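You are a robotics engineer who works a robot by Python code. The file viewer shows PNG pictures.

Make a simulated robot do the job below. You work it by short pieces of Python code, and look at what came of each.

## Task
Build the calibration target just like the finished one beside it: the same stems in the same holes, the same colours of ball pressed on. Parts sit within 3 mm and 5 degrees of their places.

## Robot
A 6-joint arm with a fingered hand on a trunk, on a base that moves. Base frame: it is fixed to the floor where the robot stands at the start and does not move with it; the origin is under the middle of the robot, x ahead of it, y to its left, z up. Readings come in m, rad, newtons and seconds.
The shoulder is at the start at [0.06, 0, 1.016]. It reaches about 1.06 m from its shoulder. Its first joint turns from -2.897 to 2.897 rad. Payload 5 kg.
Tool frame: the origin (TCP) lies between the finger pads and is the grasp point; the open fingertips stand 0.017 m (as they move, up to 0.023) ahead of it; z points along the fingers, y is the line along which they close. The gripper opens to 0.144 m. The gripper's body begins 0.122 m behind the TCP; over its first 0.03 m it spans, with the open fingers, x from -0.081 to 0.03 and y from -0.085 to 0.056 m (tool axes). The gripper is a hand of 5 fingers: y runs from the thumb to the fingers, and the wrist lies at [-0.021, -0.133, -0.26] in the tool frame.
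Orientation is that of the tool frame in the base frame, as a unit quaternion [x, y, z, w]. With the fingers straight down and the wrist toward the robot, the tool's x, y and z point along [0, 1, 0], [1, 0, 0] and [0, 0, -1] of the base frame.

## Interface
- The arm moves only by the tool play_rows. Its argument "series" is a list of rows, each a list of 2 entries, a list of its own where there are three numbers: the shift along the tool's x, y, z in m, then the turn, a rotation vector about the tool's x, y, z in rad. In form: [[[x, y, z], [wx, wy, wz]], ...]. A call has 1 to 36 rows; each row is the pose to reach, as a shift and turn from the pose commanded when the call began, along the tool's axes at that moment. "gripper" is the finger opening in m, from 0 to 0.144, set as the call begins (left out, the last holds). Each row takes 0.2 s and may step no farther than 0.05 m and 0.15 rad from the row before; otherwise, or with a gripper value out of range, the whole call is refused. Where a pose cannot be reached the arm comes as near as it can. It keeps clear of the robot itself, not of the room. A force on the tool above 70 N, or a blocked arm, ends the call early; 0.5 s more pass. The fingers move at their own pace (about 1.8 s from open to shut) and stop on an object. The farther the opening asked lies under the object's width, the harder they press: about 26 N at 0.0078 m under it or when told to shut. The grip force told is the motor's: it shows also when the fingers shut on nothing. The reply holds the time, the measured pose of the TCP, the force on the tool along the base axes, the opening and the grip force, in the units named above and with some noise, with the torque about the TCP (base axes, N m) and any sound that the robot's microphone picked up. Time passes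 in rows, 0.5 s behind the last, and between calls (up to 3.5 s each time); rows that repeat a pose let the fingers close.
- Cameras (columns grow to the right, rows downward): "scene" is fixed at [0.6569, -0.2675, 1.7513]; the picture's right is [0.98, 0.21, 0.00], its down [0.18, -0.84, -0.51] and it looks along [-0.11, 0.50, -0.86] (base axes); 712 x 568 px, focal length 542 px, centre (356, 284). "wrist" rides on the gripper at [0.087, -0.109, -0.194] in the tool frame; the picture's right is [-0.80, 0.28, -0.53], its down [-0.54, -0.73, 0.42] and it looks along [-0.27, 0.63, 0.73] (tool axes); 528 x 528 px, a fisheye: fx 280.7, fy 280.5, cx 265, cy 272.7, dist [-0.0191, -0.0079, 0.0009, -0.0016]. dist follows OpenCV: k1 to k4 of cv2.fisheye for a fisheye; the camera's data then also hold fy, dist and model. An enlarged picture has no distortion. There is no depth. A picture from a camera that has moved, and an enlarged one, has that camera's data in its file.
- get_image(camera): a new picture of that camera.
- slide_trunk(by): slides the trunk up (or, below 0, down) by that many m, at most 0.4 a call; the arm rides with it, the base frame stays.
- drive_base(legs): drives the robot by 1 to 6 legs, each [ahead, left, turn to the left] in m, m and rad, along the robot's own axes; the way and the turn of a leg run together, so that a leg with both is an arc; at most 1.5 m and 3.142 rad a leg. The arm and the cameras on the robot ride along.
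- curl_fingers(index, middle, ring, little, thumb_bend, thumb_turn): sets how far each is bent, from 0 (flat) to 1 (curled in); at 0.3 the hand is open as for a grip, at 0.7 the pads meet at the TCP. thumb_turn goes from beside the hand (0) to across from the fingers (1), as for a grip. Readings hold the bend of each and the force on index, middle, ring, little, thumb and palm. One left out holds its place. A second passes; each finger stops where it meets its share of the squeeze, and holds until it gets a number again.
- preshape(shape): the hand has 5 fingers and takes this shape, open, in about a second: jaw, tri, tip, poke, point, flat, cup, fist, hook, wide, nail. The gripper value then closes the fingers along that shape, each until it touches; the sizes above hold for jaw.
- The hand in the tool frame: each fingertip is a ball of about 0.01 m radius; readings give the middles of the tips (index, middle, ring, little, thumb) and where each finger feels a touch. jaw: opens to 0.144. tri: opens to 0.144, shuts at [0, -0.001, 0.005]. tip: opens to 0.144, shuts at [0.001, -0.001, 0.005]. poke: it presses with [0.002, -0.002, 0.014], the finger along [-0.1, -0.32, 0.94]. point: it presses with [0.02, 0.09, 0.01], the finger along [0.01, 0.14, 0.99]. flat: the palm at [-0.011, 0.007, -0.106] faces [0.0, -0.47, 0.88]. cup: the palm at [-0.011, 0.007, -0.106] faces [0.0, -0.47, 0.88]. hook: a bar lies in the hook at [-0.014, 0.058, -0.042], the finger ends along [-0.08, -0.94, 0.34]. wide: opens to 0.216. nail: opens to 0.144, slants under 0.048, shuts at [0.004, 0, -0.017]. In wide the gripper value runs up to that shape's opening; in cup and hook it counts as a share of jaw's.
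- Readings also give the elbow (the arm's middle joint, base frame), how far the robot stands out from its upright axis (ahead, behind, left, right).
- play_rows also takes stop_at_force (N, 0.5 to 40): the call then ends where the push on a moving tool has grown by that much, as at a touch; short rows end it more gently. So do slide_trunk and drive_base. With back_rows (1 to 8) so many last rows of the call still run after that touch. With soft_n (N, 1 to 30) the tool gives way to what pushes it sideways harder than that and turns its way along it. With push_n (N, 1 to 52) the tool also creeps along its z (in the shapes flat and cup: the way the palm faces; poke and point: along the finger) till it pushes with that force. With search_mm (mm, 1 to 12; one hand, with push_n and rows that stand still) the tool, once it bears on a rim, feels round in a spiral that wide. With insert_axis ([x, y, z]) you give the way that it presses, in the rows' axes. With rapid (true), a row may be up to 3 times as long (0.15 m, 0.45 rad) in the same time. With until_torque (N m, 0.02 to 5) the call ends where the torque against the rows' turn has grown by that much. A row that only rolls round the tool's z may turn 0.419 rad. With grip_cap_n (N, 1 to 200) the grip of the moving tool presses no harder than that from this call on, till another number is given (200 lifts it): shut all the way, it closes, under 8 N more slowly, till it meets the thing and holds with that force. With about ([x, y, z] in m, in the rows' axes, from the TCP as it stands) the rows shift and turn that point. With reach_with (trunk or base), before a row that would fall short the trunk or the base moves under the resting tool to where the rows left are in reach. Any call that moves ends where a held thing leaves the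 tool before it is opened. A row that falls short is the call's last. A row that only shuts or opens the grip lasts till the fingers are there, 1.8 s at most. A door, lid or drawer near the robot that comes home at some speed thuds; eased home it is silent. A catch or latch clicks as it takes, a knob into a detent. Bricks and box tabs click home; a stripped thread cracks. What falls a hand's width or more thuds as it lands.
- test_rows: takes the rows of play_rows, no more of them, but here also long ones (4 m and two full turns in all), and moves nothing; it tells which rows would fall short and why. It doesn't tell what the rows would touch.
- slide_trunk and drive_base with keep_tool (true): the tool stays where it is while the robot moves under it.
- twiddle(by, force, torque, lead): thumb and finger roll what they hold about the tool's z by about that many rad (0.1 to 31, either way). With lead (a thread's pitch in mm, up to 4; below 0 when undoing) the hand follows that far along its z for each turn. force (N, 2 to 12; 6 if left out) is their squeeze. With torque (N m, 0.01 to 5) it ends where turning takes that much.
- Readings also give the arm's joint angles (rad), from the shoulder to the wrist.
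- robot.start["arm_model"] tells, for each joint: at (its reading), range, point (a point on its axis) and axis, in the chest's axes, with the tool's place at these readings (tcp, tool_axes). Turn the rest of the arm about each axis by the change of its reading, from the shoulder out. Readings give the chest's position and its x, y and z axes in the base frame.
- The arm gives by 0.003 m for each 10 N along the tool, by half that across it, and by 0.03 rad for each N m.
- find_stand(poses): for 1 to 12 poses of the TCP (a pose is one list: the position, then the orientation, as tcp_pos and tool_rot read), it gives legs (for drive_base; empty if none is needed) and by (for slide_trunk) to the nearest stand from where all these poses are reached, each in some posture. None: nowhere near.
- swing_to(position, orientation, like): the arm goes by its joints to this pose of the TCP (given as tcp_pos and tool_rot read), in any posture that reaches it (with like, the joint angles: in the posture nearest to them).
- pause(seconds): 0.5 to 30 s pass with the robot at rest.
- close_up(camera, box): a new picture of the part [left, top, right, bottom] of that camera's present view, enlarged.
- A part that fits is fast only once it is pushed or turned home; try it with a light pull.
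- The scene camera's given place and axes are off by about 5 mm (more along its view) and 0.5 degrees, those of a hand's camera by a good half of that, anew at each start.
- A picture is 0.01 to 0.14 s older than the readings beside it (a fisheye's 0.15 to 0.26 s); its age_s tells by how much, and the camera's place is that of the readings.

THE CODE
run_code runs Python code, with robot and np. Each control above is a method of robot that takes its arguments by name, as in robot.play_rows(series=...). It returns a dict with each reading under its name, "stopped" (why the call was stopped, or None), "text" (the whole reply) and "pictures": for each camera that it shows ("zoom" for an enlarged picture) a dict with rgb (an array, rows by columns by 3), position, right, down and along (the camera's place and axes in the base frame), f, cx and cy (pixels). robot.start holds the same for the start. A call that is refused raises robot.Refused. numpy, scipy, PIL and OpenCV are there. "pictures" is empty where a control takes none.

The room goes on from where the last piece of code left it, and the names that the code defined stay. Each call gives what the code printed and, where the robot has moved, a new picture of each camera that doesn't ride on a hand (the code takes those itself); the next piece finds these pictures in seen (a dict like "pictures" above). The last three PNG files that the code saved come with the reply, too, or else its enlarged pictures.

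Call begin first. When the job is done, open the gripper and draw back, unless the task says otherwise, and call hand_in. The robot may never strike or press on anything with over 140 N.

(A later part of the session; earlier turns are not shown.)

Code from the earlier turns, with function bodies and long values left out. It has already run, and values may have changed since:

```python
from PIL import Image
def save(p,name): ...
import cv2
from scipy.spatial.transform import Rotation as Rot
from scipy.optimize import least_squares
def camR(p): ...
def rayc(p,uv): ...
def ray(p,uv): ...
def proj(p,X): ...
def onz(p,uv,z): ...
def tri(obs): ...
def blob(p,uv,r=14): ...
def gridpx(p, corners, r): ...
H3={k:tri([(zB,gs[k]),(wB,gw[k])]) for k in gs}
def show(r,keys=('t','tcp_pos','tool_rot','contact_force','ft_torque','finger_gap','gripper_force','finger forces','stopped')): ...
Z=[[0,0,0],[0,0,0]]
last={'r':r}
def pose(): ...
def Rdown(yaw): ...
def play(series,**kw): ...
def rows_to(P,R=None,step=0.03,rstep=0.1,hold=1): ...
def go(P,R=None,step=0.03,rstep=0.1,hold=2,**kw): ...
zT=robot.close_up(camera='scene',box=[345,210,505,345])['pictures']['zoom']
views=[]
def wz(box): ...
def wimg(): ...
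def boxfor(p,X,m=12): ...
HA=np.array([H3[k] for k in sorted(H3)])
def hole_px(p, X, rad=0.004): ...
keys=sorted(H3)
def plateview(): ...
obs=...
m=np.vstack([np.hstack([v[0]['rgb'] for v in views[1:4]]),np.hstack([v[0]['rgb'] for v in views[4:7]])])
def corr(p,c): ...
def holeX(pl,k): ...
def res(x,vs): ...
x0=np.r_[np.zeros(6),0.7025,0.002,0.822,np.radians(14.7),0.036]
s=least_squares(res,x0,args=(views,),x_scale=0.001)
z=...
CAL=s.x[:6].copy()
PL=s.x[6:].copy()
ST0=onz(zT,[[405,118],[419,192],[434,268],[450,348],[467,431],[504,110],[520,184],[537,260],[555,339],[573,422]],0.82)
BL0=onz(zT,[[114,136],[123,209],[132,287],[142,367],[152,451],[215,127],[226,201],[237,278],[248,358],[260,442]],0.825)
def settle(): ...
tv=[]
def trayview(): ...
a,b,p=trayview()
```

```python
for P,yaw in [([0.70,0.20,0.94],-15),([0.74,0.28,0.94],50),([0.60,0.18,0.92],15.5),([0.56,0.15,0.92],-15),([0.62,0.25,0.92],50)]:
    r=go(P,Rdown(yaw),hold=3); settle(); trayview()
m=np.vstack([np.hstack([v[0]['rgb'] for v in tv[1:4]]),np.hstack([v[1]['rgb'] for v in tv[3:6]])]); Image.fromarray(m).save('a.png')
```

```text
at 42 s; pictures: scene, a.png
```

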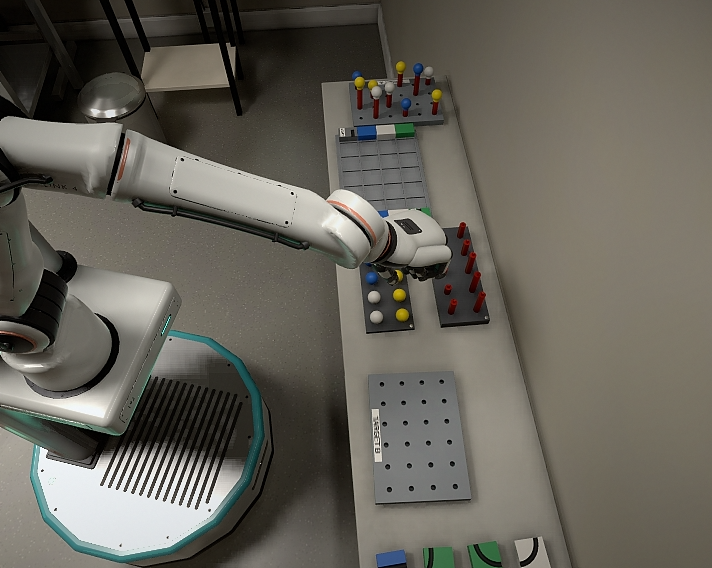

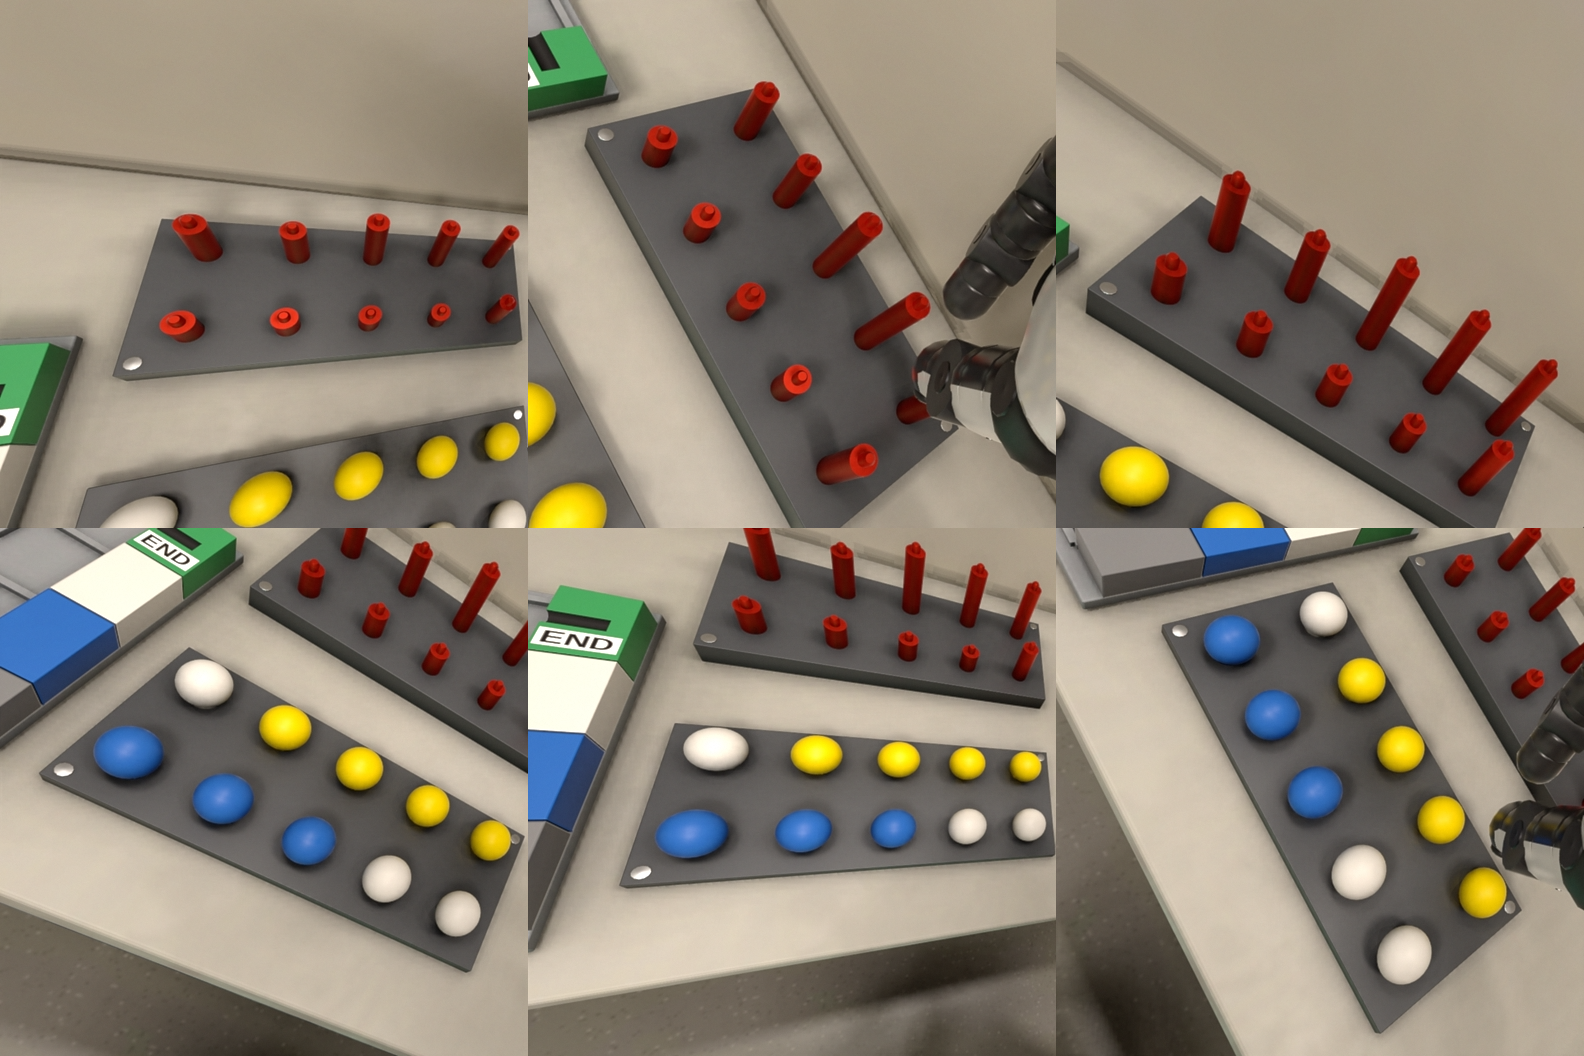

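```python
from scipy.spatial import ConvexHull
def cmask(p,col,S=2):
    im=cv2.resize(p['rgb'].astype(np.float32),None,fx=S,fy=S,interpolation=cv2.INTER_CUBIC); R,G,B=im[...,0],im[...,1],im[...,2]
    if col=='r': m=((R-G)/(R+G+12)>0.30)&(R-G>18)&((G-B)<0.35*(R-B))
    if col=='b': m=((B-R)/(R+B+12)>0.18)&(B-R>15)
    if col=='y': m=((G-B)/(G+B+12)>0.36)&(G-B>25)
    if col=='w': m=(R>135)&(B>0.72*R)
    return m.astype(np.uint8)
def contour_near(p,col,uv,S=2,mask=None,maxd=15):
    m=cmask(p,col,S) if mask is None else mask
    cs,_=cv2.findContours(m,cv2.RETR_EXTERNAL,cv2.CHAIN_APPROX_NONE); best=None
    for c in cs:
        if len(c)<30: continue
        d=cv2.pointPolygonTest(c,(float(uv[0]*S),float(uv[1]*S)),True)
        if best is None or d>best[0]: best=(d,c)
    if best is None or best[0]<-maxd*S: return None
    c=best[1].reshape(-1,2).astype(float)
    ok=(c.min(1)>1)&(c[:,0]<m.shape[1]-2)&(c[:,1]<m.shape[0]-2)
    return (c[ok]+0.5)/S-0.5
TH=np.arange(48)*np.pi/24
def frame(ax):
    ax=np.array(ax,float)/np.linalg.norm(ax); u=np.cross(ax,[0,1,0.01]); u/=np.linalg.norm(u); return u,np.cross(ax,u),ax
def cylpts(b,ax,r,h0,h1):
    u,v,w=frame(ax); c=r*(np.outer(np.cos(TH),u)+np.outer(np.sin(TH),v)); return np.r_[b+c+w*h0,b+c+w*h1]
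def hullsd(pts2,q):
    e=ConvexHull(pts2).equations; return (q@e[:,:2].T+e[:,2]).max(1)
def sd_model(p,parts,q): return np.min([hullsd(proj(p,X),q) for X in parts],0)
def grid(x,n,dx=0.05,dy=0.044):
    a=x[3]; ex=np.array([np.cos(a),np.sin(a),0]); ey=np.array([-np.sin(a),np.cos(a),0])
    return np.array(x[:3])+(n//5-0.5)*dx*ex+(2-n%5)*dy*ey
SK=[0,0,0,0,1,1,1,2,2,2]
data=[]
for vi,(a,b,p) in enumerate(tv):
    q=corr(a,CAL); m=cmask(a,'r')
    for n in range(10):
        uv=proj(q,ST0[n]+[0,-0.003,[0.005,0.015,0.02][SK[n]]])[0]
        c=contour_near(a,'r',uv,mask=m)
        if c is not None and len(c)>50: data.append((vi,n,q,c[::4]))
def rs(x):
    out=[]
    for vi,n,q,c in data:
        b=grid(x,n,x[4],x[5]); h=x[6+SK[n]]
        q=corr(q,np.r_[x[12+3*vi:15+3*vi],0,0,0])
        out.append(sd_model(q,[cylpts(b,[0,0,1],x[9],0,h),cylpts(b,[0,0,1],x[10],h,h+x[11])],c))
    return np.r_[np.concatenate(out),x[12:]/0.0002]
x0=np.r_[ST0.mean(0)+[0,-0.003,-0.002],np.radians(17),0.05,0.044,0.02,0.04,0.06,0.0065,0.0025,0.005,np.zeros(18)]
s=least_squares(rs,x0,x_scale=0.001,loss='soft_l1',f_scale=0.7,diff_step=None,max_nfev=40); print(s.x,np.degrees(s.x[3]),np.median(np.abs(s.fun)))
SX=s.x.copy()
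```

```text
[ 0.7235  0.3373  0.8185  0.3168  0.0503  0.0442  0.0203  0.04    0.0598  0.0062  0.0023  0.0056  0.0001  0.0016 -0.0002  0.     -0.0009 -0.0008
 -0.0001 -0.0003  0.0009 -0.0004 -0.0003  0.0016  0.0004  0.0007  0.0008  0.      0.     -0.0001] 18.151588949489742 0.253568086362975
at 42 s; pictures: none, as the robot has not moved
```

```python
BC='bbbwwwyyyy'
bdata=[]
for vi,(a,b,p) in enumerate(tv):
    if vi<3: continue
    q=corr(b,CAL)
    for n in range(10):
        uv=proj(q,BL0[n]+[0,-0.003,0])[0]
        c=contour_near(b,BC[n],uv)
        if c is not None and 50<len(c)<700: bdata.append((vi-3,n,q,c[::4]))
def sph_res(q,C,r,c):
    d=ray(q,c); v=C-q['position']; return (np.linalg.norm(np.cross(d,v),axis=1)-r)*q['f']/np.linalg.norm(v)
def rb(x):
    out=[]
    for vi,n,q,c in bdata:
        q=corr(q,np.r_[x[7+3*vi:10+3*vi],0,0,0]); out.append(sph_res(q,grid(x,n,x[4],x[5]),x[6],c))
    return np.r_[np.concatenate(out),x[7:]/0.0002]
x0=np.r_[BL0.mean(0),np.radians(17),0.05,0.044,0.012,np.zeros(9)]
s=least_squares(rb,x0,x_scale=0.001,loss='soft_l1',f_scale=0.7); print(len(bdata),s.x,np.degrees(s.x[3]),np.median(np.abs(s.fun)))
BX=s.x.copy()
```

```text
27 [ 0.5862  0.2932  0.8159  0.3156  0.0513  0.045   0.0128 -0.0001 -0.0006  0.0001 -0.0001  0.0006  0.0001  0.0001  0.     -0.0009] 18.081247610816582 0.2538307575827883
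at 42 s; pictures: none, as the robot has not moved
```

```python
PL[4]=0.036; PL[2]=0.8192
HA=np.array([holeX(PL,k) for k in keys]); H3={k:holeX(PL,k) for k in keys}
r=go([0.72,0.0,0.95],Rdown(15.5)); r=go([0.72,-0.07,0.90],Rdown(15.5),hold=3)
for i in range(5):
    r=settle(); z,obs=plateview()
    f=lambda y:res(np.r_[y,PL],[views[-1]])[:-6]
    t=least_squares(f,CAL,x_scale=0.001); q=corr(z,t.x)
    print(r['tcp_pos'],r['tool_rot'],z['position'],Rot.from_matrix(camR(z)).as_rotvec(),'pnp',q['position'],Rot.from_matrix(camR(q)).as_rotvec())
```

```text
[0.718, -0.0724, 0.8981] [0.606, 0.796, -0.001, -0.003] [ 0.5914 -0.0189  1.0958] [-2.5411  1.0779 -1.0352] pnp [ 0.5918 -0.0196  1.0953] [-2.5431  1.0717 -1.0295]
[0.718, -0.0723, 0.8982] [0.606, 0.796, -0.001, -0.003] [ 0.5914 -0.0189  1.0958] [-2.5411  1.078  -1.0351] pnp [ 0.5918 -0.0195  1.0953] [-2.5428  1.0717 -1.0298]
[0.718, -0.0723, 0.8981] [0.606, 0.796, -0.001, -0.003] [ 0.5914 -0.0189  1.0958] [-2.5411  1.078  -1.035 ] pnp [ 0.5919 -0.0195  1.0953] [-2.543   1.0718 -1.0296]
[0.718, -0.0723, 0.8981] [0.606, 0.796, -0.001, -0.003] [ 0.5914 -0.0189  1.0958] [-2.541  1.078 -1.035] pnp [ 0.5919 -0.0195  1.0954] [-2.543   1.0718 -1.0296]
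[0.718, -0.0723, 0.8981] [0.606, 0.796, -0.001, -0.003] [ 0.5914 -0.0189  1.0958] [-2.541   1.0781 -1.035 ] pnp [ 0.5918 -0.0195  1.0953] [-2.543   1.0718 -1.0298]
at 49 s; pictures: scene, 094_zoom.png, 097_zoom.png, 100_zoom.png
```

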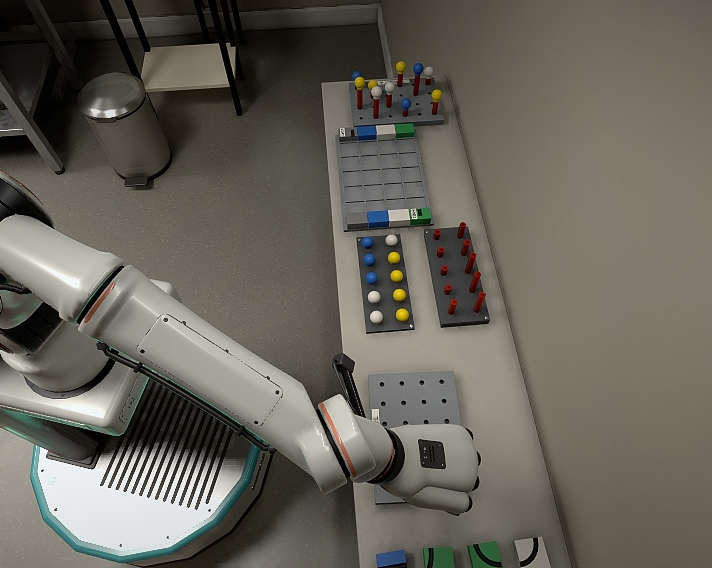

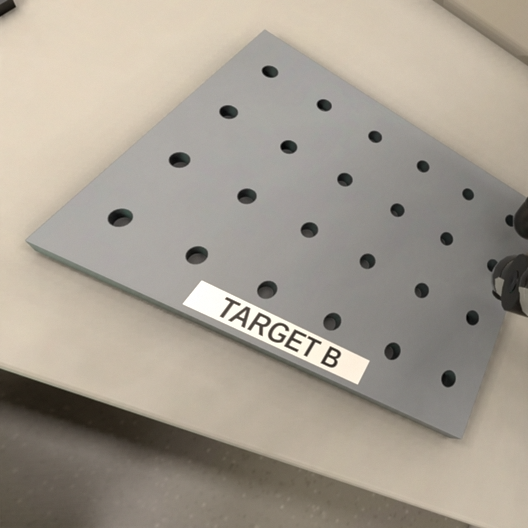

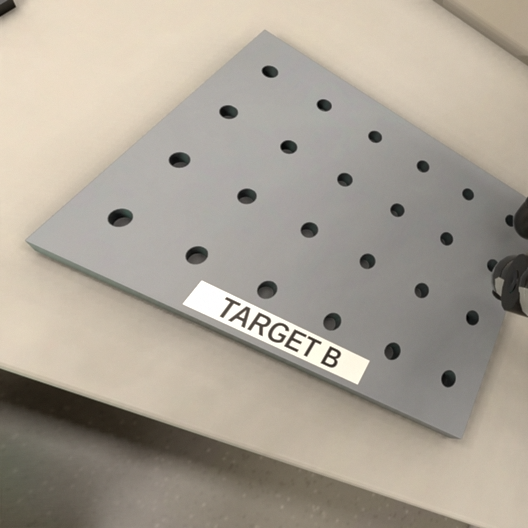

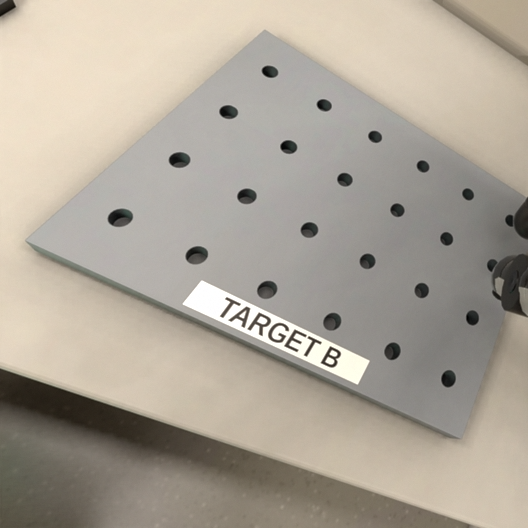

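```python
def pnp(v,pl=None):
    pl=PL if pl is None else pl
    f=lambda y:res(np.r_[y,pl],[v])[:-6]
    t=least_squares(f,CAL,x_scale=0.001); return corr(v[0],t.x)
VV=views[:8]; QQ=[pnp(v) for v in VV]
def he(x,mode):
    out=[]
    W=Rot.from_rotvec(x[9:12]).as_matrix(); c0=PL[:3]
    for v,q in zip(VV,QQ):
        if mode=='cam': P,R=v[0]['position'],camR(v[0])
        else:
            P,R=v[2]; P=P+R@np.array([0.087,-0.109,-0.194]); R=R@Rot.from_rotvec([-0.611,0.800,2.483]).as_matrix()
        P2=P+R@x[:3]; R2=R@Rot.from_rotvec(x[3:6]).as_matrix()
        Pq=c0+x[6:9]+W@(q['position']-c0); Rq=W@camR(q)
        out.append(np.r_[P2-Pq,0.3*Rot.from_matrix(R2@Rq.T).as_rotvec()])
    return np.concatenate(out+[x[:3]*0.1,x[9:11]*0.3])
for mode in('cam','tcp'):
    s=least_squares(he,np.zeros(12),args=(mode,),x_scale=0.001); print(mode,s.x*1000); print(s.fun[:-5].reshape(-1,6)*1000)
```

```text
cam [-0.3109  0.1515 -0.2616 -0.4068 -1.8452  0.1404 -0.2598 -0.2044 -0.0495 -0.2631 -0.5083 -5.6219]
[[-0.2018 -0.8253  1.4476 -0.1049  0.0129 -0.0273]
 [ 0.1092  0.216  -0.7994  0.2061 -0.1769 -0.1235]
 [ 1.4103  0.2824 -0.7134 -0.0682  0.2269 -0.1919]
 [-1.1991 -0.3426 -0.1566  0.2883 -0.2581  0.0408]
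 [ 0.4796  0.0776  0.175  -0.0884  0.2856 -0.1673]
 [ 0.1339 -0.2351 -0.629   0.3483 -0.3251  0.045 ]
 [-0.3809  0.4627  0.1413 -0.2498  0.2445  0.1828]
 [-0.3511  0.3643  0.5345 -0.2086 -0.0983  0.248 ]]
tcp [ -0.7322   0.1777  -0.502   -6.4295   1.9248   7.6654  -0.2774   0.5033  -1.6365  -0.3495   0.3788 -15.9757]
[[ 0.3623 -0.0967  1.0314 -0.4478  0.008   0.1231]
 [-1.2935  0.6374 -0.7575 -0.0382 -0.6741 -0.2625]
 [-0.3512 -0.3622  0.4532  0.2716  0.2141  0.3566]
 [ 1.3061 -0.1838  0.8465  0.5548 -0.2461 -0.3869]
 [ 0.2414 -0.3803  0.2722 -0.0152 -0.2136  0.3822]
 [ 0.1451 -0.1116 -0.4859  0.0059 -0.0787 -0.3062]
 [ 0.8276  0.7369 -0.5021 -0.3333  0.6471  0.4149]
 [-1.2378 -0.2398 -0.8578 -0.064  -0.2832 -0.318 ]]
at 49 s; pictures: none, as the robot has not moved
```

```python
from PIL import ImageDraw
TC=np.array([0.087,-0.109,-0.194]); RC=Rot.from_rotvec([-0.611,0.800,2.483]).as_matrix()
def handof(q):
    R=camR(q)@RC.T; return q['position']-R@TC,R
def intool(p):
    q=dict(p); q['position']=TC.copy(); q['right'],q['down'],q['along']=RC.T; return q
def draw(p,sets,name=None,S=1):
    im=Image.fromarray(p['rgb']).resize((p['rgb'].shape[1]*S,p['rgb'].shape[0]*S),Image.BICUBIC); d=ImageDraw.Draw(im)
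    for X,col in sets:
        uv=(proj(p,X)+0.5)*S-0.5
        if len(uv)>8:
            h=uv[ConvexHull(uv).vertices]; d.line([tuple(a) for a in np.r_[h,h[:1]]],fill=col,width=1)
        else:
            for a in uv: d.ellipse([a[0]-2,a[1]-2,a[0]+2,a[1]+2],outline=col)
    if name: im.save(name)
    return np.array(im)
_u=np.random.RandomState(0).randn(1500,3); _u/=np.linalg.norm(_u,axis=1)[:,None]
def sph(C,r): return np.array(C)+r*_u
r=play([Z]*3,gripper=0.024); print(r['fingertips'],r['finger_gap'])
ft=np.mean([settle()['fingertips'] for i in range(4)],0); print(ft)
z=wz([205,285,315,395]); q=intool(z)
draw(q,[(sph(ft[0],0.01),'lime'),(sph(ft[4],0.01),'lime'),([[0,0,0]],'red')],'a.png',2)
```

```text
[[0.0012, 0.0223, 0.005], [-0.011, -0.0054, -0.0664], [-0.0367, -0.0103, -0.0781], [-0.0522, -0.0113, -0.0875], [0.0002, -0.0229, 0.0042]] 0.0245
[[ 0.0012  0.0223  0.005 ]
 [-0.011  -0.0054 -0.0664]
 [-0.0367 -0.0103 -0.0781]
 [-0.0522 -0.0113 -0.0875]
 [ 0.0002 -0.0229  0.0042]]
at 52 s; pictures: scene, a.png
```

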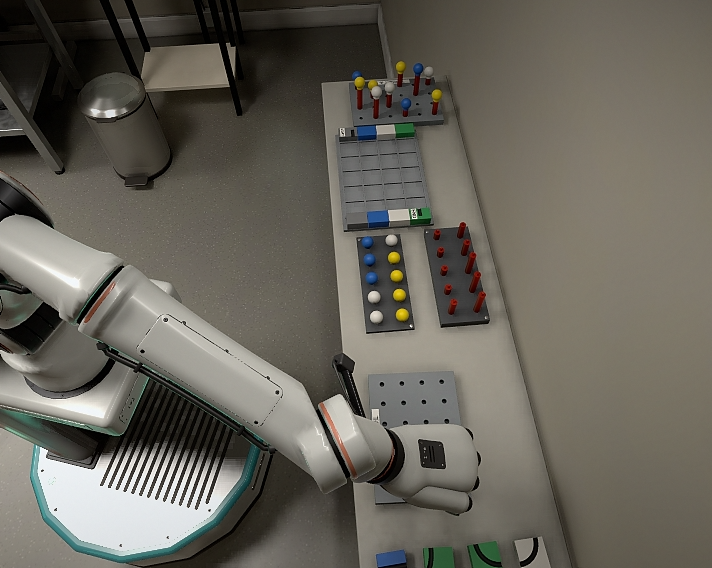

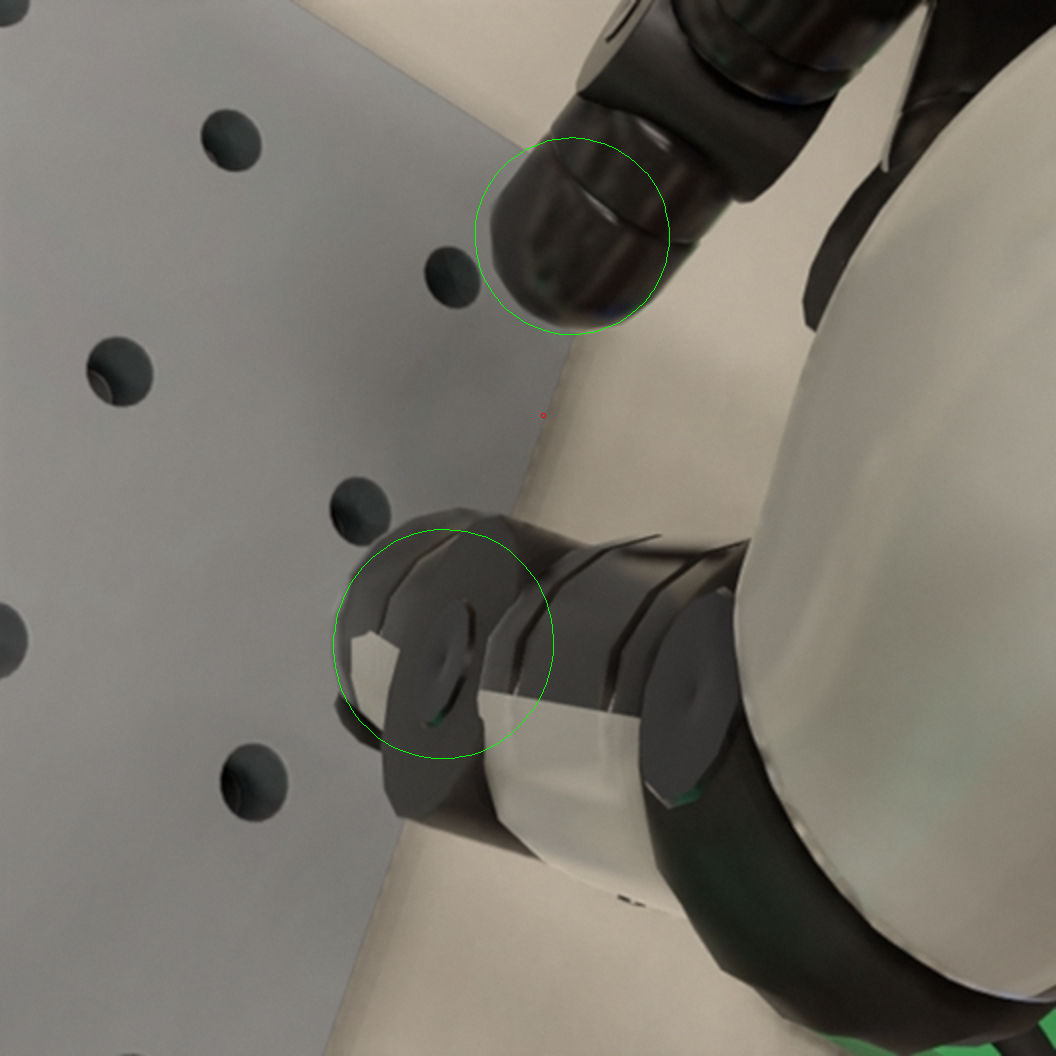

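```python
r=go([0.60,-0.03,1.08],Rdown(0))
Rs=Rot.from_euler('x',-62,degrees=True).as_matrix()@Rdown(0)
rows=rows_to([0.58,-0.03,1.12],Rs,hold=2)
t=robot.test_rows(series=[[list(map(float,a)),list(map(float,b))] for a,b in rows]); print(t['text'])
```

```text
every row is in reach
fingertips at the last pose, as now bent (base frame): [[0.601, -0.036, 1.117], [0.574, 0.022, 1.161], [0.569, 0.02, 1.188], [0.569, 0.022, 1.207], [0.556, -0.035, 1.117]]
at 54 s; pictures: scene
```

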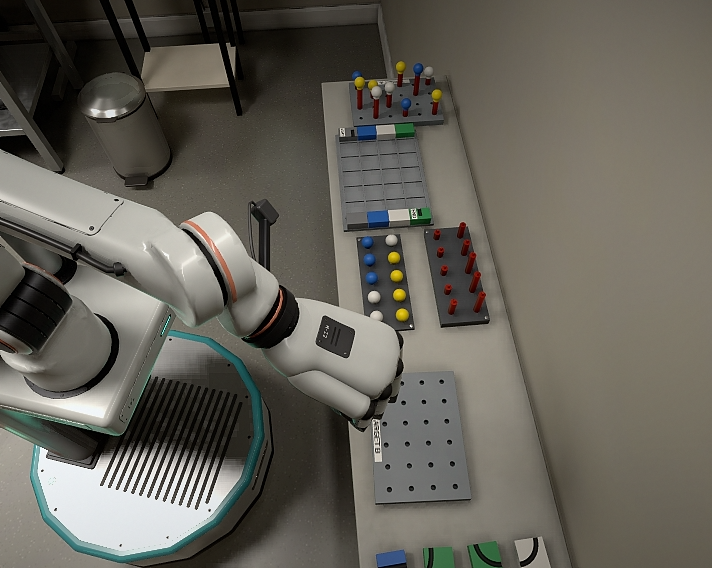

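```python
r=play(rows); show(r)
def sz(X,m=10):
    uv=proj(robot.start['pictures']['scene'],X); lo=uv.min(0)-m; hi=uv.max(0)+m
    return robot.close_up(camera='scene',box=[int(max(lo[0],0)),int(max(lo[1],0)),int(min(hi[0],712)),int(min(hi[1],568))])['pictures']['zoom']
def profile(name):
    P,R=pose(); T=lambda X:np.array(X)@R.T+P
    z=sz(T([[0,-0.07,0.03],[0,0.07,0.03],[0,0.07,-0.1],[0,-0.07,-0.1]]))
    ft=np.array(last['r']['fingertips'])
    sets=[(T([[0,y,zz]]),'red') for y in np.arange(-0.06,0.061,0.02) for zz in np.arange(-0.08,0.021,0.02)]
    draw(z,sets+[(T(sph(ft[0],0.01)),'lime'),(T(sph(ft[4],0.01)),'lime')],name,1)
profile('a.png')
```

```text
{'t': 58.1, 'tcp_pos': [0.5797, -0.0318, 1.1185], 'tool_rot': [0.604, 0.608, -0.365, 0.365], 'contact_force': [-0.3, 0.5, -0.3], 'ft_torque': [0.02, -0.02, 0.03], 'finger_gap': 0.0245, 'gripper_force': 0.1, 'finger forces': [0.0, 0.0, 0.1, 0.0, 0.0, 0.0], 'stopped': None}
at 58 s; pictures: scene, a.png
```

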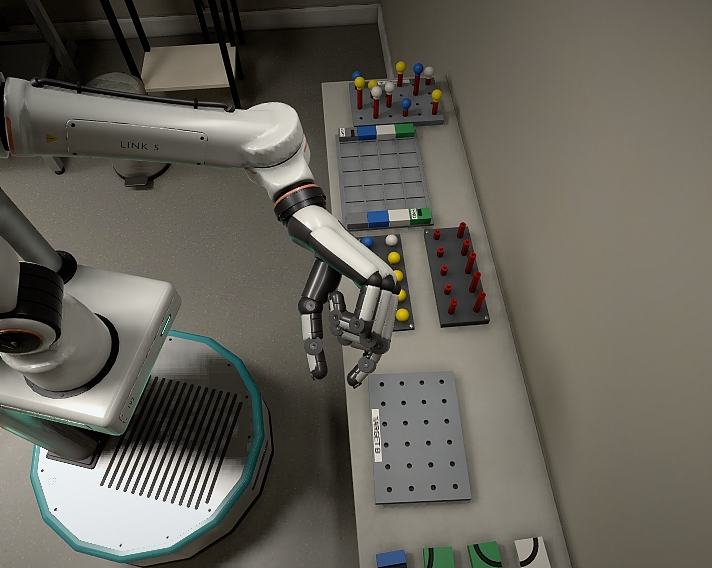

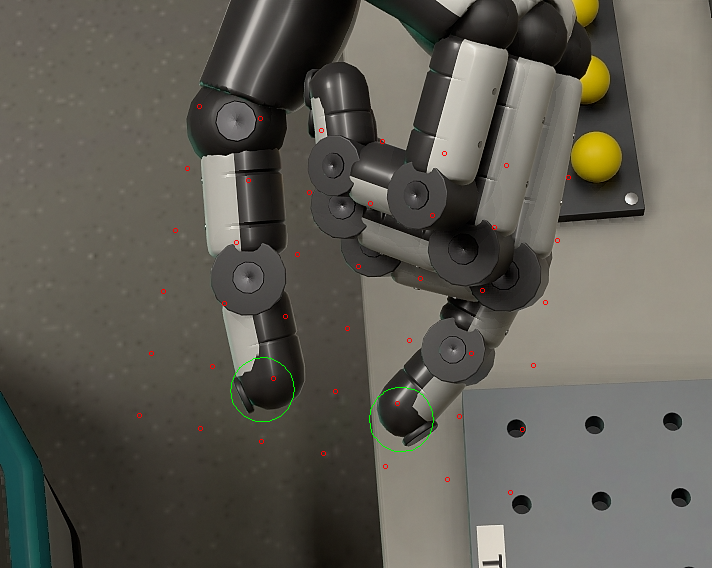

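```python
r=go([0.62,-0.03,1.05],Rdown(15.3))
Pt=holeX(PL,(1.5,0.5))
r=go(Pt+[0,0,0.08],Rdown(15.3)); r=go(Pt+[0,0,0.026],Rdown(15.3),hold=3); show(r)
z,obs=plateview(); print(len(obs)); q=pnp(views[-1]); print(handof(q)[0],handof(z)[0])
r=play([[[0,0,0.001*(i+1)],[0,0,0]] for i in range(16)],stop_at_force=2.0); print(r['text'])
r=settle(); print(r['text'])
z,obs=plateview(); print(len(obs)); q=pnp(views[-1]); print(handof(q),handof(z)[0]); save(z,'a.png')
touchv=views[-1]
r=play([[[0,0,-0.01],[0,0,0]],[[0,0,-0.03],[0,0,0]]])
```

```text
{'t': 64.6, 'tcp_pos': [0.7196, -0.0711, 0.8445], 'tool_rot': [0.604, 0.797, 0.001, 0.002], 'contact_force': [0.2, -1.0, 0.3], 'ft_torque': [0.04, 0.02, 0.01], 'finger_gap': 0.0245, 'gripper_force': 0.0, 'finger forces': [0.0, 0.0, 0.0, 0.0, 0.0, 0.0], 'stopped': None}
21
[ 0.7188 -0.0728  0.8454] [ 0.7186 -0.0732  0.845 ]
STOPPED: stopped in row 12: the force on the tool changed by as much as was asked; the commanded pose now lies on the row's line, as far along as the tool got
t: 67.5
tcp_pos: [0.7201, -0.072, 0.8353]
tool_rot: [0.604, 0.797, 0.001, 0.002]
contact_force: [-0.1, 0.8, 0.2]
ft_torque: [-0.01, 0.0, 0.0]
finger_gap: 0.0249
gripper_force: 0.0
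shape: tip
bend: [0.63, 0.93, 0.95, 0.96, 0.63, 1.0]
finger forces: [0.0, 0.1, 0.1, 0.0, 0.5, 0.1]
fingertips: [[0.0003, 0.0222, 0.0046], [-0.011, -0.0054, -0.0664], [-0.0367, -0.0103, -0.0781], [-0.0522, -0.0113, -0.0875], [0.0006, -0.0236, 0.0036]]
touch: [-, -, -, -, [0.0048, -0.0272, 0.0183]]
joint angles: [0.236, 0.48, 0.0, 1.735, 0.62, 0.517, -1.25]
elbow: [0.2545, -0.0448, 1.3104]
joints allow a turn about the tool's z of: [0.175, -1.571]
trunk travel left (down, up): [-0.425, 0.165]
robot x, y, heading: [-0.0003, -0.002, 0.002]
stands out: [0.785, 0.319, 0.319, 0.319]
chest position: [0.0015, -0.0003, 1.0158]
chest axes: [[1.0, 0.0, -0.0013], [0.0, 1.0, -0.0001], [0.0013, 0.0001, 1.0]]
stopped in row 12: the force on the tool changed by as much as was asked; the commanded pose now lies on the row's line, as far along as the tool got
t: 68.0
tcp_pos: [0.7201, -0.0721, 0.8353]
tool_rot: [0.604, 0.797, 0.001, 0.002]
contact_force: [-0.2, -0.2, 0.5]
mean force: [0.18, -0.39, 0.69]
ft_torque: [-0.01, 0.02, 0.02]
finger_gap: 0.0249
gripper_force: 0.1
shape: tip
bend: [0.63, 0.93, 0.95, 0.96, 0.63, 1.0]
finger forces: [0.0, 0.1, 0.1, 0.0, 0.3, 0.1]
fingertips: [[0.0003, 0.0222, 0.0046], [-0.011, -0.0054, -0.0664], [-0.0367, -0.0103, -0.0781], [-0.0522, -0.0113, -0.0875], [0.0006, -0.0236, 0.0036]]
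joint angles: [0.236, 0.48, 0.0, 1.735, 0.62, 0.517, -1.25]
elbow: [0.2545, -0.0448, 1.3104]
trunk travel left (down, up): [-0.425, 0.165]
robot x, y, heading: [-0.0003, -0.002, 0.002]
stands out: [0.785, 0.319, 0.319, 0.319]
chest position: [0.0015, -0.0003, 1.0159]
chest axes: [[1.0, 0.0, -0.0013], [0.0, 1.0, -0.0001], [0.0013, 0.0001, 1.0]]
21
(array([ 0.7192, -0.0732,  0.8366]), array([[-0.2753,  0.9614,  0.0043],
       [ 0.9613,  0.2752,  0.0004],
       [-0.0008,  0.0043, -1.    ]])) [ 0.7186 -0.0738  0.8373]
at 69 s; pictures: scene, a.png
```

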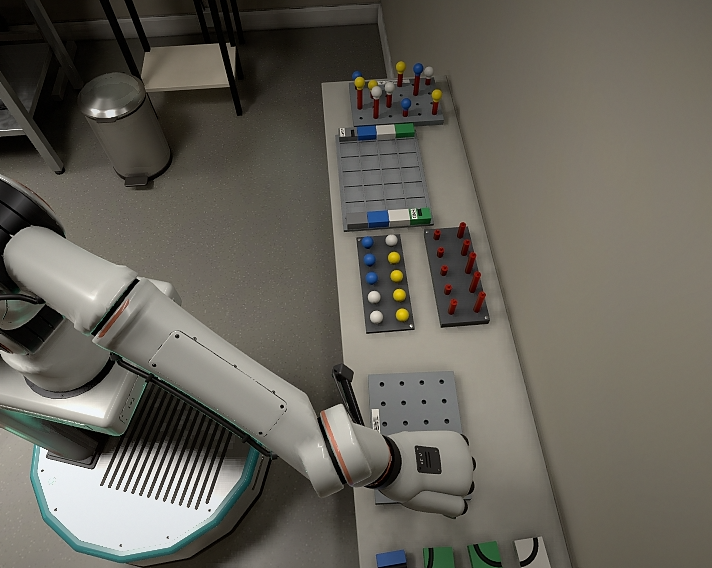

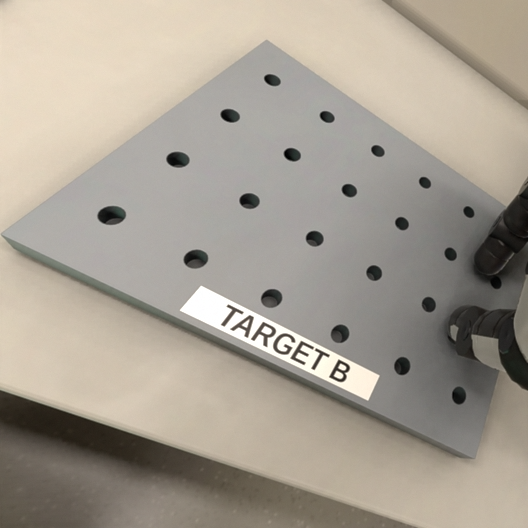

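```python
allv=views[:8]+views[-2:]
nv=len(allv)
def joint(x):
    cal=x[:6]; pl=np.r_[x[6:10],0.036]; sx=x[10:14]; bx=x[14:18]; rr=x[18:22]; o=x[22:].reshape(-1,6); out=[]
    for i,(z,obs,_) in enumerate(allv):
        q=corr(z,cal+o[i]); ks=list(obs)
        out.append((proj(q,[holeX(pl,k) for k in ks])-np.array([obs[k] for k in ks])).ravel()/0.1)
    cs=[corr(t[0],cal+o[nv+i]) for i,t in enumerate(tv)]; cb=[corr(t[1],cal+o[nv+i]) for i,t in enumerate(tv)]
    for vi,n,_,c in data:
        b=grid(sx,n); h=0.02*(1+SK[n]); out.append(sd_model(cs[vi],[cylpts(b,[0,0,1],rr[0],0,h),cylpts(b,[0,0,1],rr[1],h,h+rr[2])],c[::3])/0.6)
    for vi,n,_,c in bdata: out.append(sph_res(cb[vi+3],grid(bx,n),rr[3],c[::3])/0.6)
    out+=[(o[:,:3]/0.0007).ravel(),(o[:,3:]/0.0008).ravel(),cal[:3]/0.002,cal[3:]/0.004]
    return np.concatenate(out)
x0=np.r_[np.zeros(6),PL[:4],SX[:4],BX[:4],0.006,0.0023,0.0056,0.0125,np.zeros(6*(nv+len(tv)))]
import time; t0=time.time()
s=least_squares(joint,x0,x_scale=0.001,loss='soft_l1',f_scale=1.5,max_nfev=14); x=s.x
print(time.time()-t0,x[:6]*1000,x[6:10],x[10:14],x[14:18],x[18:22]); print(x[22:].reshape(-1,6)*1000); JX=x.copy()
def test(P,R):
    rows=rows_to(P,R,step=0.05,rstep=0.15,hold=0); return robot.test_rows(series=[[list(map(float,a)),list(map(float,b))] for a,b in rows])['text']
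for n in(0,3):
    for yaw in(-42,-60,-72): print(n,yaw,test(grid(x[10:14],n)+[0,0,0.02],Rdown(yaw))[:300])
```

```text
97.14364814758301 [-0.4471  0.4041  0.3364  1.0643 -3.8882 -1.8979] [ 0.6997 -0.0006  0.8184  0.2692] [0.7235 0.3368 0.8185 0.3132] [0.5851 0.2921 0.8214 0.3128] [0.0062 0.0023 0.0056 0.0125]
[[-1.2946 -0.0704  1.1614  0.0846 -0.2142  0.0841]
 [ 0.2739  0.0372 -0.7286 -0.2442 -0.1069 -0.6517]
 [ 0.2809  1.0001 -1.2348  0.2239 -0.1109 -0.5341]
 [-0.2521 -0.6754  0.233  -0.176   0.417  -0.2028]
 [-0.4643  0.0605 -0.0884  0.5273  0.1412 -0.3164]
 [-0.044  -0.4399 -0.3829 -0.3296 -0.4035  0.2786]
 [ 0.3077  0.1563  0.3767  0.0349  0.617   0.66  ]
 [-0.066   0.3278  0.6145 -0.4412 -0.0853  0.989 ]
 [ 0.9493 -0.316  -0.4575 -0.781  -1.8206  1.5547]
 [ 0.2642  0.0009  0.6371  0.1645 -1.5825 -0.3652]
 [-0.1078  1.8853 -0.3335  0.1384  0.3866 -0.2526]
 [-0.0576 -0.346  -0.5574  0.5111 -0.0063 -0.6238]
 [-0.0506  0.3274  0.6269  0.3755  0.6164  0.3818]
 [ 0.0854 -0.9842  0.9086  0.0133 -0.0728 -0.1302]
 [-0.1283  0.2571  0.5908 -0.0258  0.2906 -0.0718]
 [ 0.3084 -0.3441 -1.1026 -0.0827  1.8098 -0.5555]]
0 -42 every row is in reach
fingertips at the last pose, as now bent (base frame): [[0.692, 0.398, 0.833], [0.663, 0.407, 0.905], [0.643, 0.393, 0.916], [0.632, 0.382, 0.926], [0.658, 0.429, 0.834]]
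0 -60 every row is in reach
fingertips at the last pose, as now bent (base frame): [[0.686, 0.393, 0.833], [0.662, 0.411, 0.905], [0.639, 0.403, 0.916], [0.624, 0.396, 0.926], [0.663, 0.433, 0.834]]
0 -72 every row is in reach
fingertips at the last pose, as now bent (base frame): [[0.682, 0.392, 0.833], [0.662, 0.414, 0.905], [0.638, 0.411, 0.916], [0.622, 0.407, 0.926], [0.668, 0.435, 0.834]]
3 -42 every row is in reach
fingertips at the last pose, as now bent (base frame): [[0.732, 0.272, 0.833], [0.703, 0.281, 0.905], [0.683, 0.267, 0.916], [0.672, 0.256, 0.926], [0.697, 0.303, 0.834]]
3 -60 every row is in reach
fingertips at the last pose, as now bent (base frame): [[0.726, 0.268, 0.833], [0.702, 0.285, 0.905], [0.679, 0.278, 0.916], [0.664, 0.271, 0.926], [0.703, 0.308, 0.834]]
3 -72 every row is in reach
fingertips at the last pose, as now bent (base frame): [[0.722, 0.266, 0.833], [0.702, 0.288, 0.905], [0.678, 0.285, 0.916], [0.662, 0.282, 0.926], [0.708, 0.31, 0.834]]
at 69 s; pictures: scene
```

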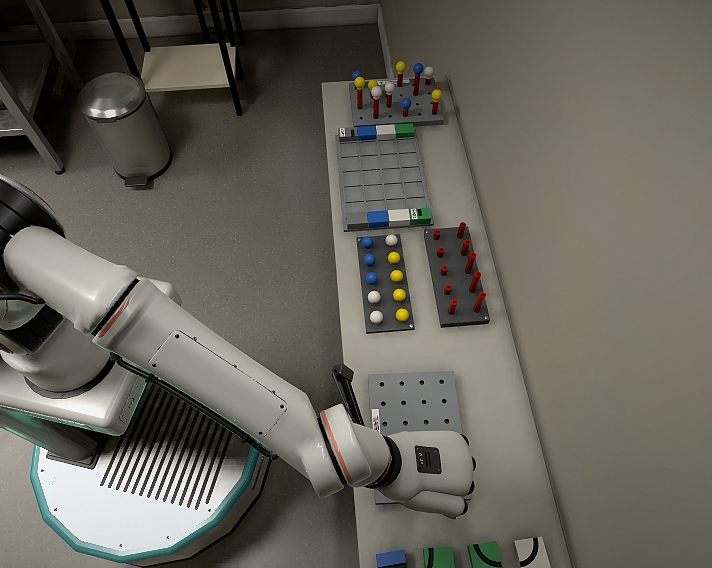

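```python
CAL=JX[:6].copy(); PL=np.r_[JX[6:10],0.036]; SX=JX[10:14].copy(); BX=JX[14:18].copy()
HA=np.array([holeX(PL,k) for k in keys]); H3={k:holeX(PL,k) for k in keys}
ex=np.array([np.cos(SX[3]),np.sin(SX[3]),0]); ey=np.array([-ex[1],ex[0],0])
ims=[]
for i in (1,2,3):
    q=corr(tv[i][0],CAL)
    ims.append(draw(q,[([SX[:3]+ex*d+ey*e+[0,0,-0.015]],c) for d,c in((0.06,'red'),(0.08,'lime'),(0.10,'blue'),(0.12,'black')) for e in np.arange(-0.1,0.21,0.02)]))
Image.fromarray(np.hstack(ims)).save('a.png')
z=robot.close_up(camera='scene',box=[400,40,560,340])['pictures']['zoom']; save(z,'b.png')
```

```text
at 69 s; pictures: a.png, b.png
```

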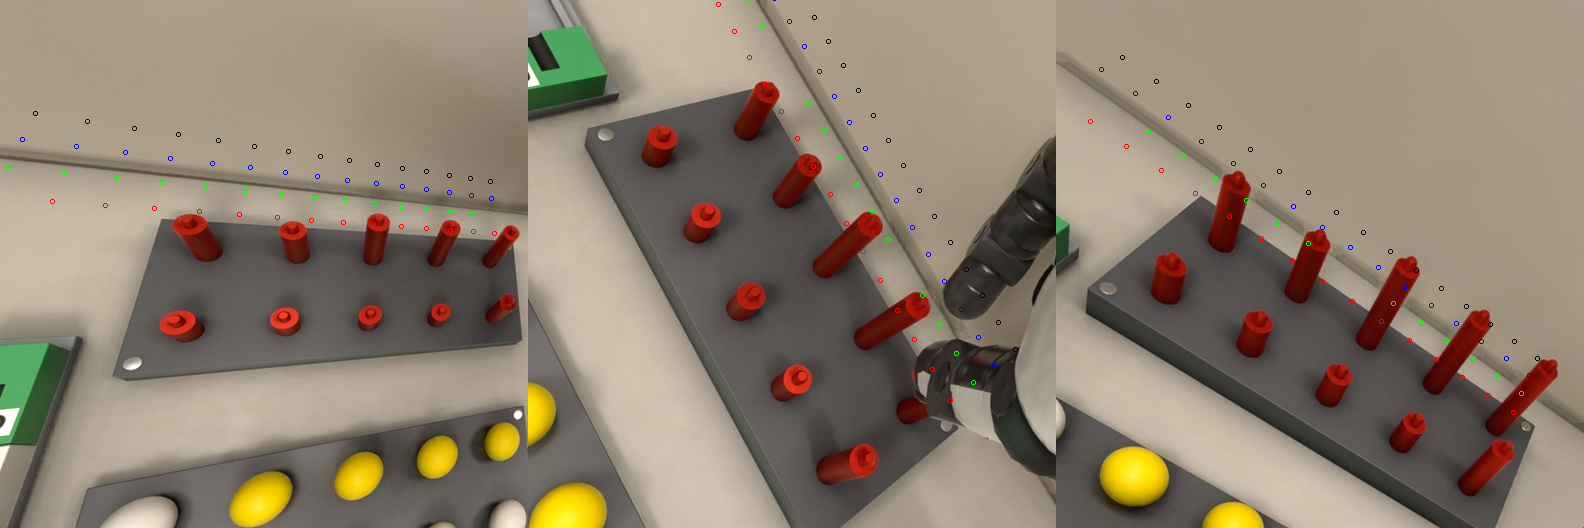

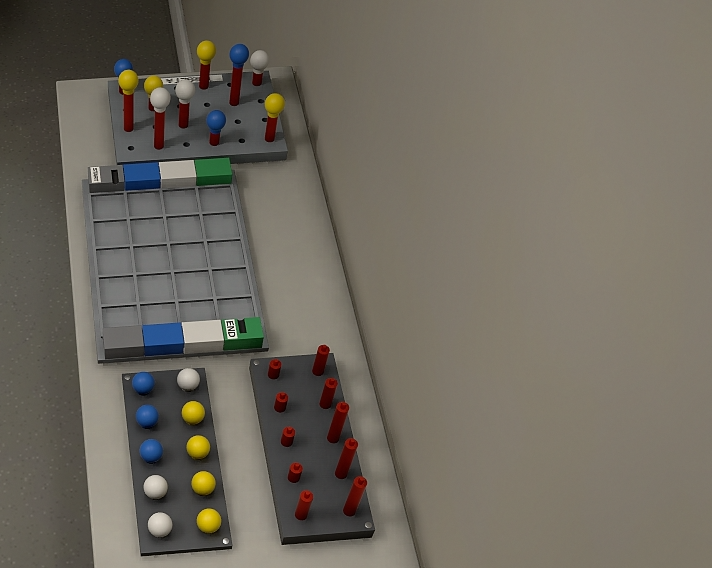

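```python
TCt=TC+RC@CAL[:3]; RCt=RC@Rot.from_rotvec(CAL[3:]).as_matrix()
def handof(q):
    R=camR(q)@RCt.T; return q['position']-R@TCt,R
def intool(p):
    q=dict(p); q['position']=TCt.copy(); q['right'],q['down'],q['along']=RCt.T; return q
UP=np.array([0,0,1.])
def stemparts(b,h,ax=UP): return [cylpts(b,ax,0.0062,0,h),cylpts(b,ax,0.0023,h,h+0.0056)]
def allcont(p,col,step=4,S=2):
    m=cmask(p,col,S); cs,_=cv2.findContours(m,cv2.RETR_EXTERNAL,cv2.CHAIN_APPROX_NONE)
    cs=[c.reshape(-1,2) for c in cs if len(c)>60]
    if not cs: return np.zeros((0,2))
    c=np.vstack(cs).astype(float); ok=(c.min(1)>2)&(c[:,0]<m.shape[1]-3)&(c[:,1]<m.shape[0]-3)
    return ((c[ok]+0.5)/S-0.5)[::step]
intray=set(range(10))
PRI=np.array([0.0008]*3+[0.001]*3)
def camnow():
    p,_=wimg(); return corr(p,CAL)
def loc_stems(n,name=None):
    p=camnow(); b=grid(SX,n)
    near=[m for m in range(10) if np.linalg.norm(grid(SX,m)-b)<0.10]
    z=wz(boxfor(p,np.array([grid(SX,m)+UP*h for m in near for h in(0,0.02*(1+SK[m]))]),10)); q0=corr(z,CAL)
    parts=sum([stemparts(grid(SX,m),0.02*(1+SK[m])) for m in intray],[])
    c=allcont(z,'r',5); mm=q0['f']/0.27/1000
    hol=[]
    for m in range(10):
        if m not in intray:
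            h=hole_px(q0,grid(SX,m))
            if h is not None: hol.append((grid(SX,m),h[0]))
    y=np.zeros(6)
    for lim in(3.0,0.8):
        cc=c[np.abs(sd_model(corr(q0,y),parts,c))<lim*mm]
        def f(y):
            q=corr(q0,y); o=[sd_model(q,parts,cc)/1.0,y/PRI]
            if hol: o.append((proj(q,[a for a,_ in hol])-np.array([a for _,a in hol])).ravel()/0.25)
            return np.concatenate(o)
        s=least_squares(f,y,x_scale=0.001,loss='soft_l1',f_scale=0.7,max_nfev=12); y=s.x
    q=corr(q0,y); P,R=handof(q)
    print('loc',y*1000,'n',len(cc),len(c),len(hol),'med',round(float(np.median(np.abs(s.fun[:len(cc)]))),2),'stem base in tool',R.T@(b-P)*1000)
    if name: draw(q,[(X,'lime') for X in parts],name,2)
    return P,R
def shift(P,R,Pt,Rt=None,step=0.02,hold=2,**kw):
    # move the hand, seen at P,R, to Pt,Rt
    d=R.T@(np.array(Pt)-P); w=np.zeros(3) if Rt is None else Rot.from_matrix(R.T@Rt).as_rotvec()
    n=max(1,int(np.ceil(np.linalg.norm(d)/step)))
    return play([[d*(i+1)/n,w*(i+1)/n] for i in range(n)]+[[d,w]]*hold,**kw)
SAFE=0.955
n=4; Rp=Rdown(-38); b=grid(SX,n)
P,R=pose(); r=go([P[0],P[1],SAFE]); r=go([b[0]-0.02,b[1]-0.02,SAFE],Rp); r=go(b+UP*0.095,Rp,hold=3,gripper=0.026); show(r); print(r['joint angles'])
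P,R=loc_stems(n,'a.png'); save(wimg()[0],'w.png')
```

```text
{'t': 74.4, 'tcp_pos': [0.7253, 0.2453, 0.9123], 'tool_rot': [0.899, 0.437, 0.001, 0.0], 'contact_force': [0.3, -0.1, 1.0], 'ft_torque': [-0.01, -0.02, -0.01], 'finger_gap': 0.0268, 'gripper_force': 0.1, 'finger forces': [0.0, 0.1, 0.0, 0.0, 0.0, 0.0], 'stopped': None}
[-0.517, 0.593, 0.0, 1.347, -1.037, 1.223, 1.162]
loc [-1.8138  1.3635 -1.6186  9.353   3.1458  1.1415] n 601 650 0 med 0.51 stem base in tool [ 0.5611  2.018  96.1022]
at 74 s; pictures: scene, a.png, w.png
```

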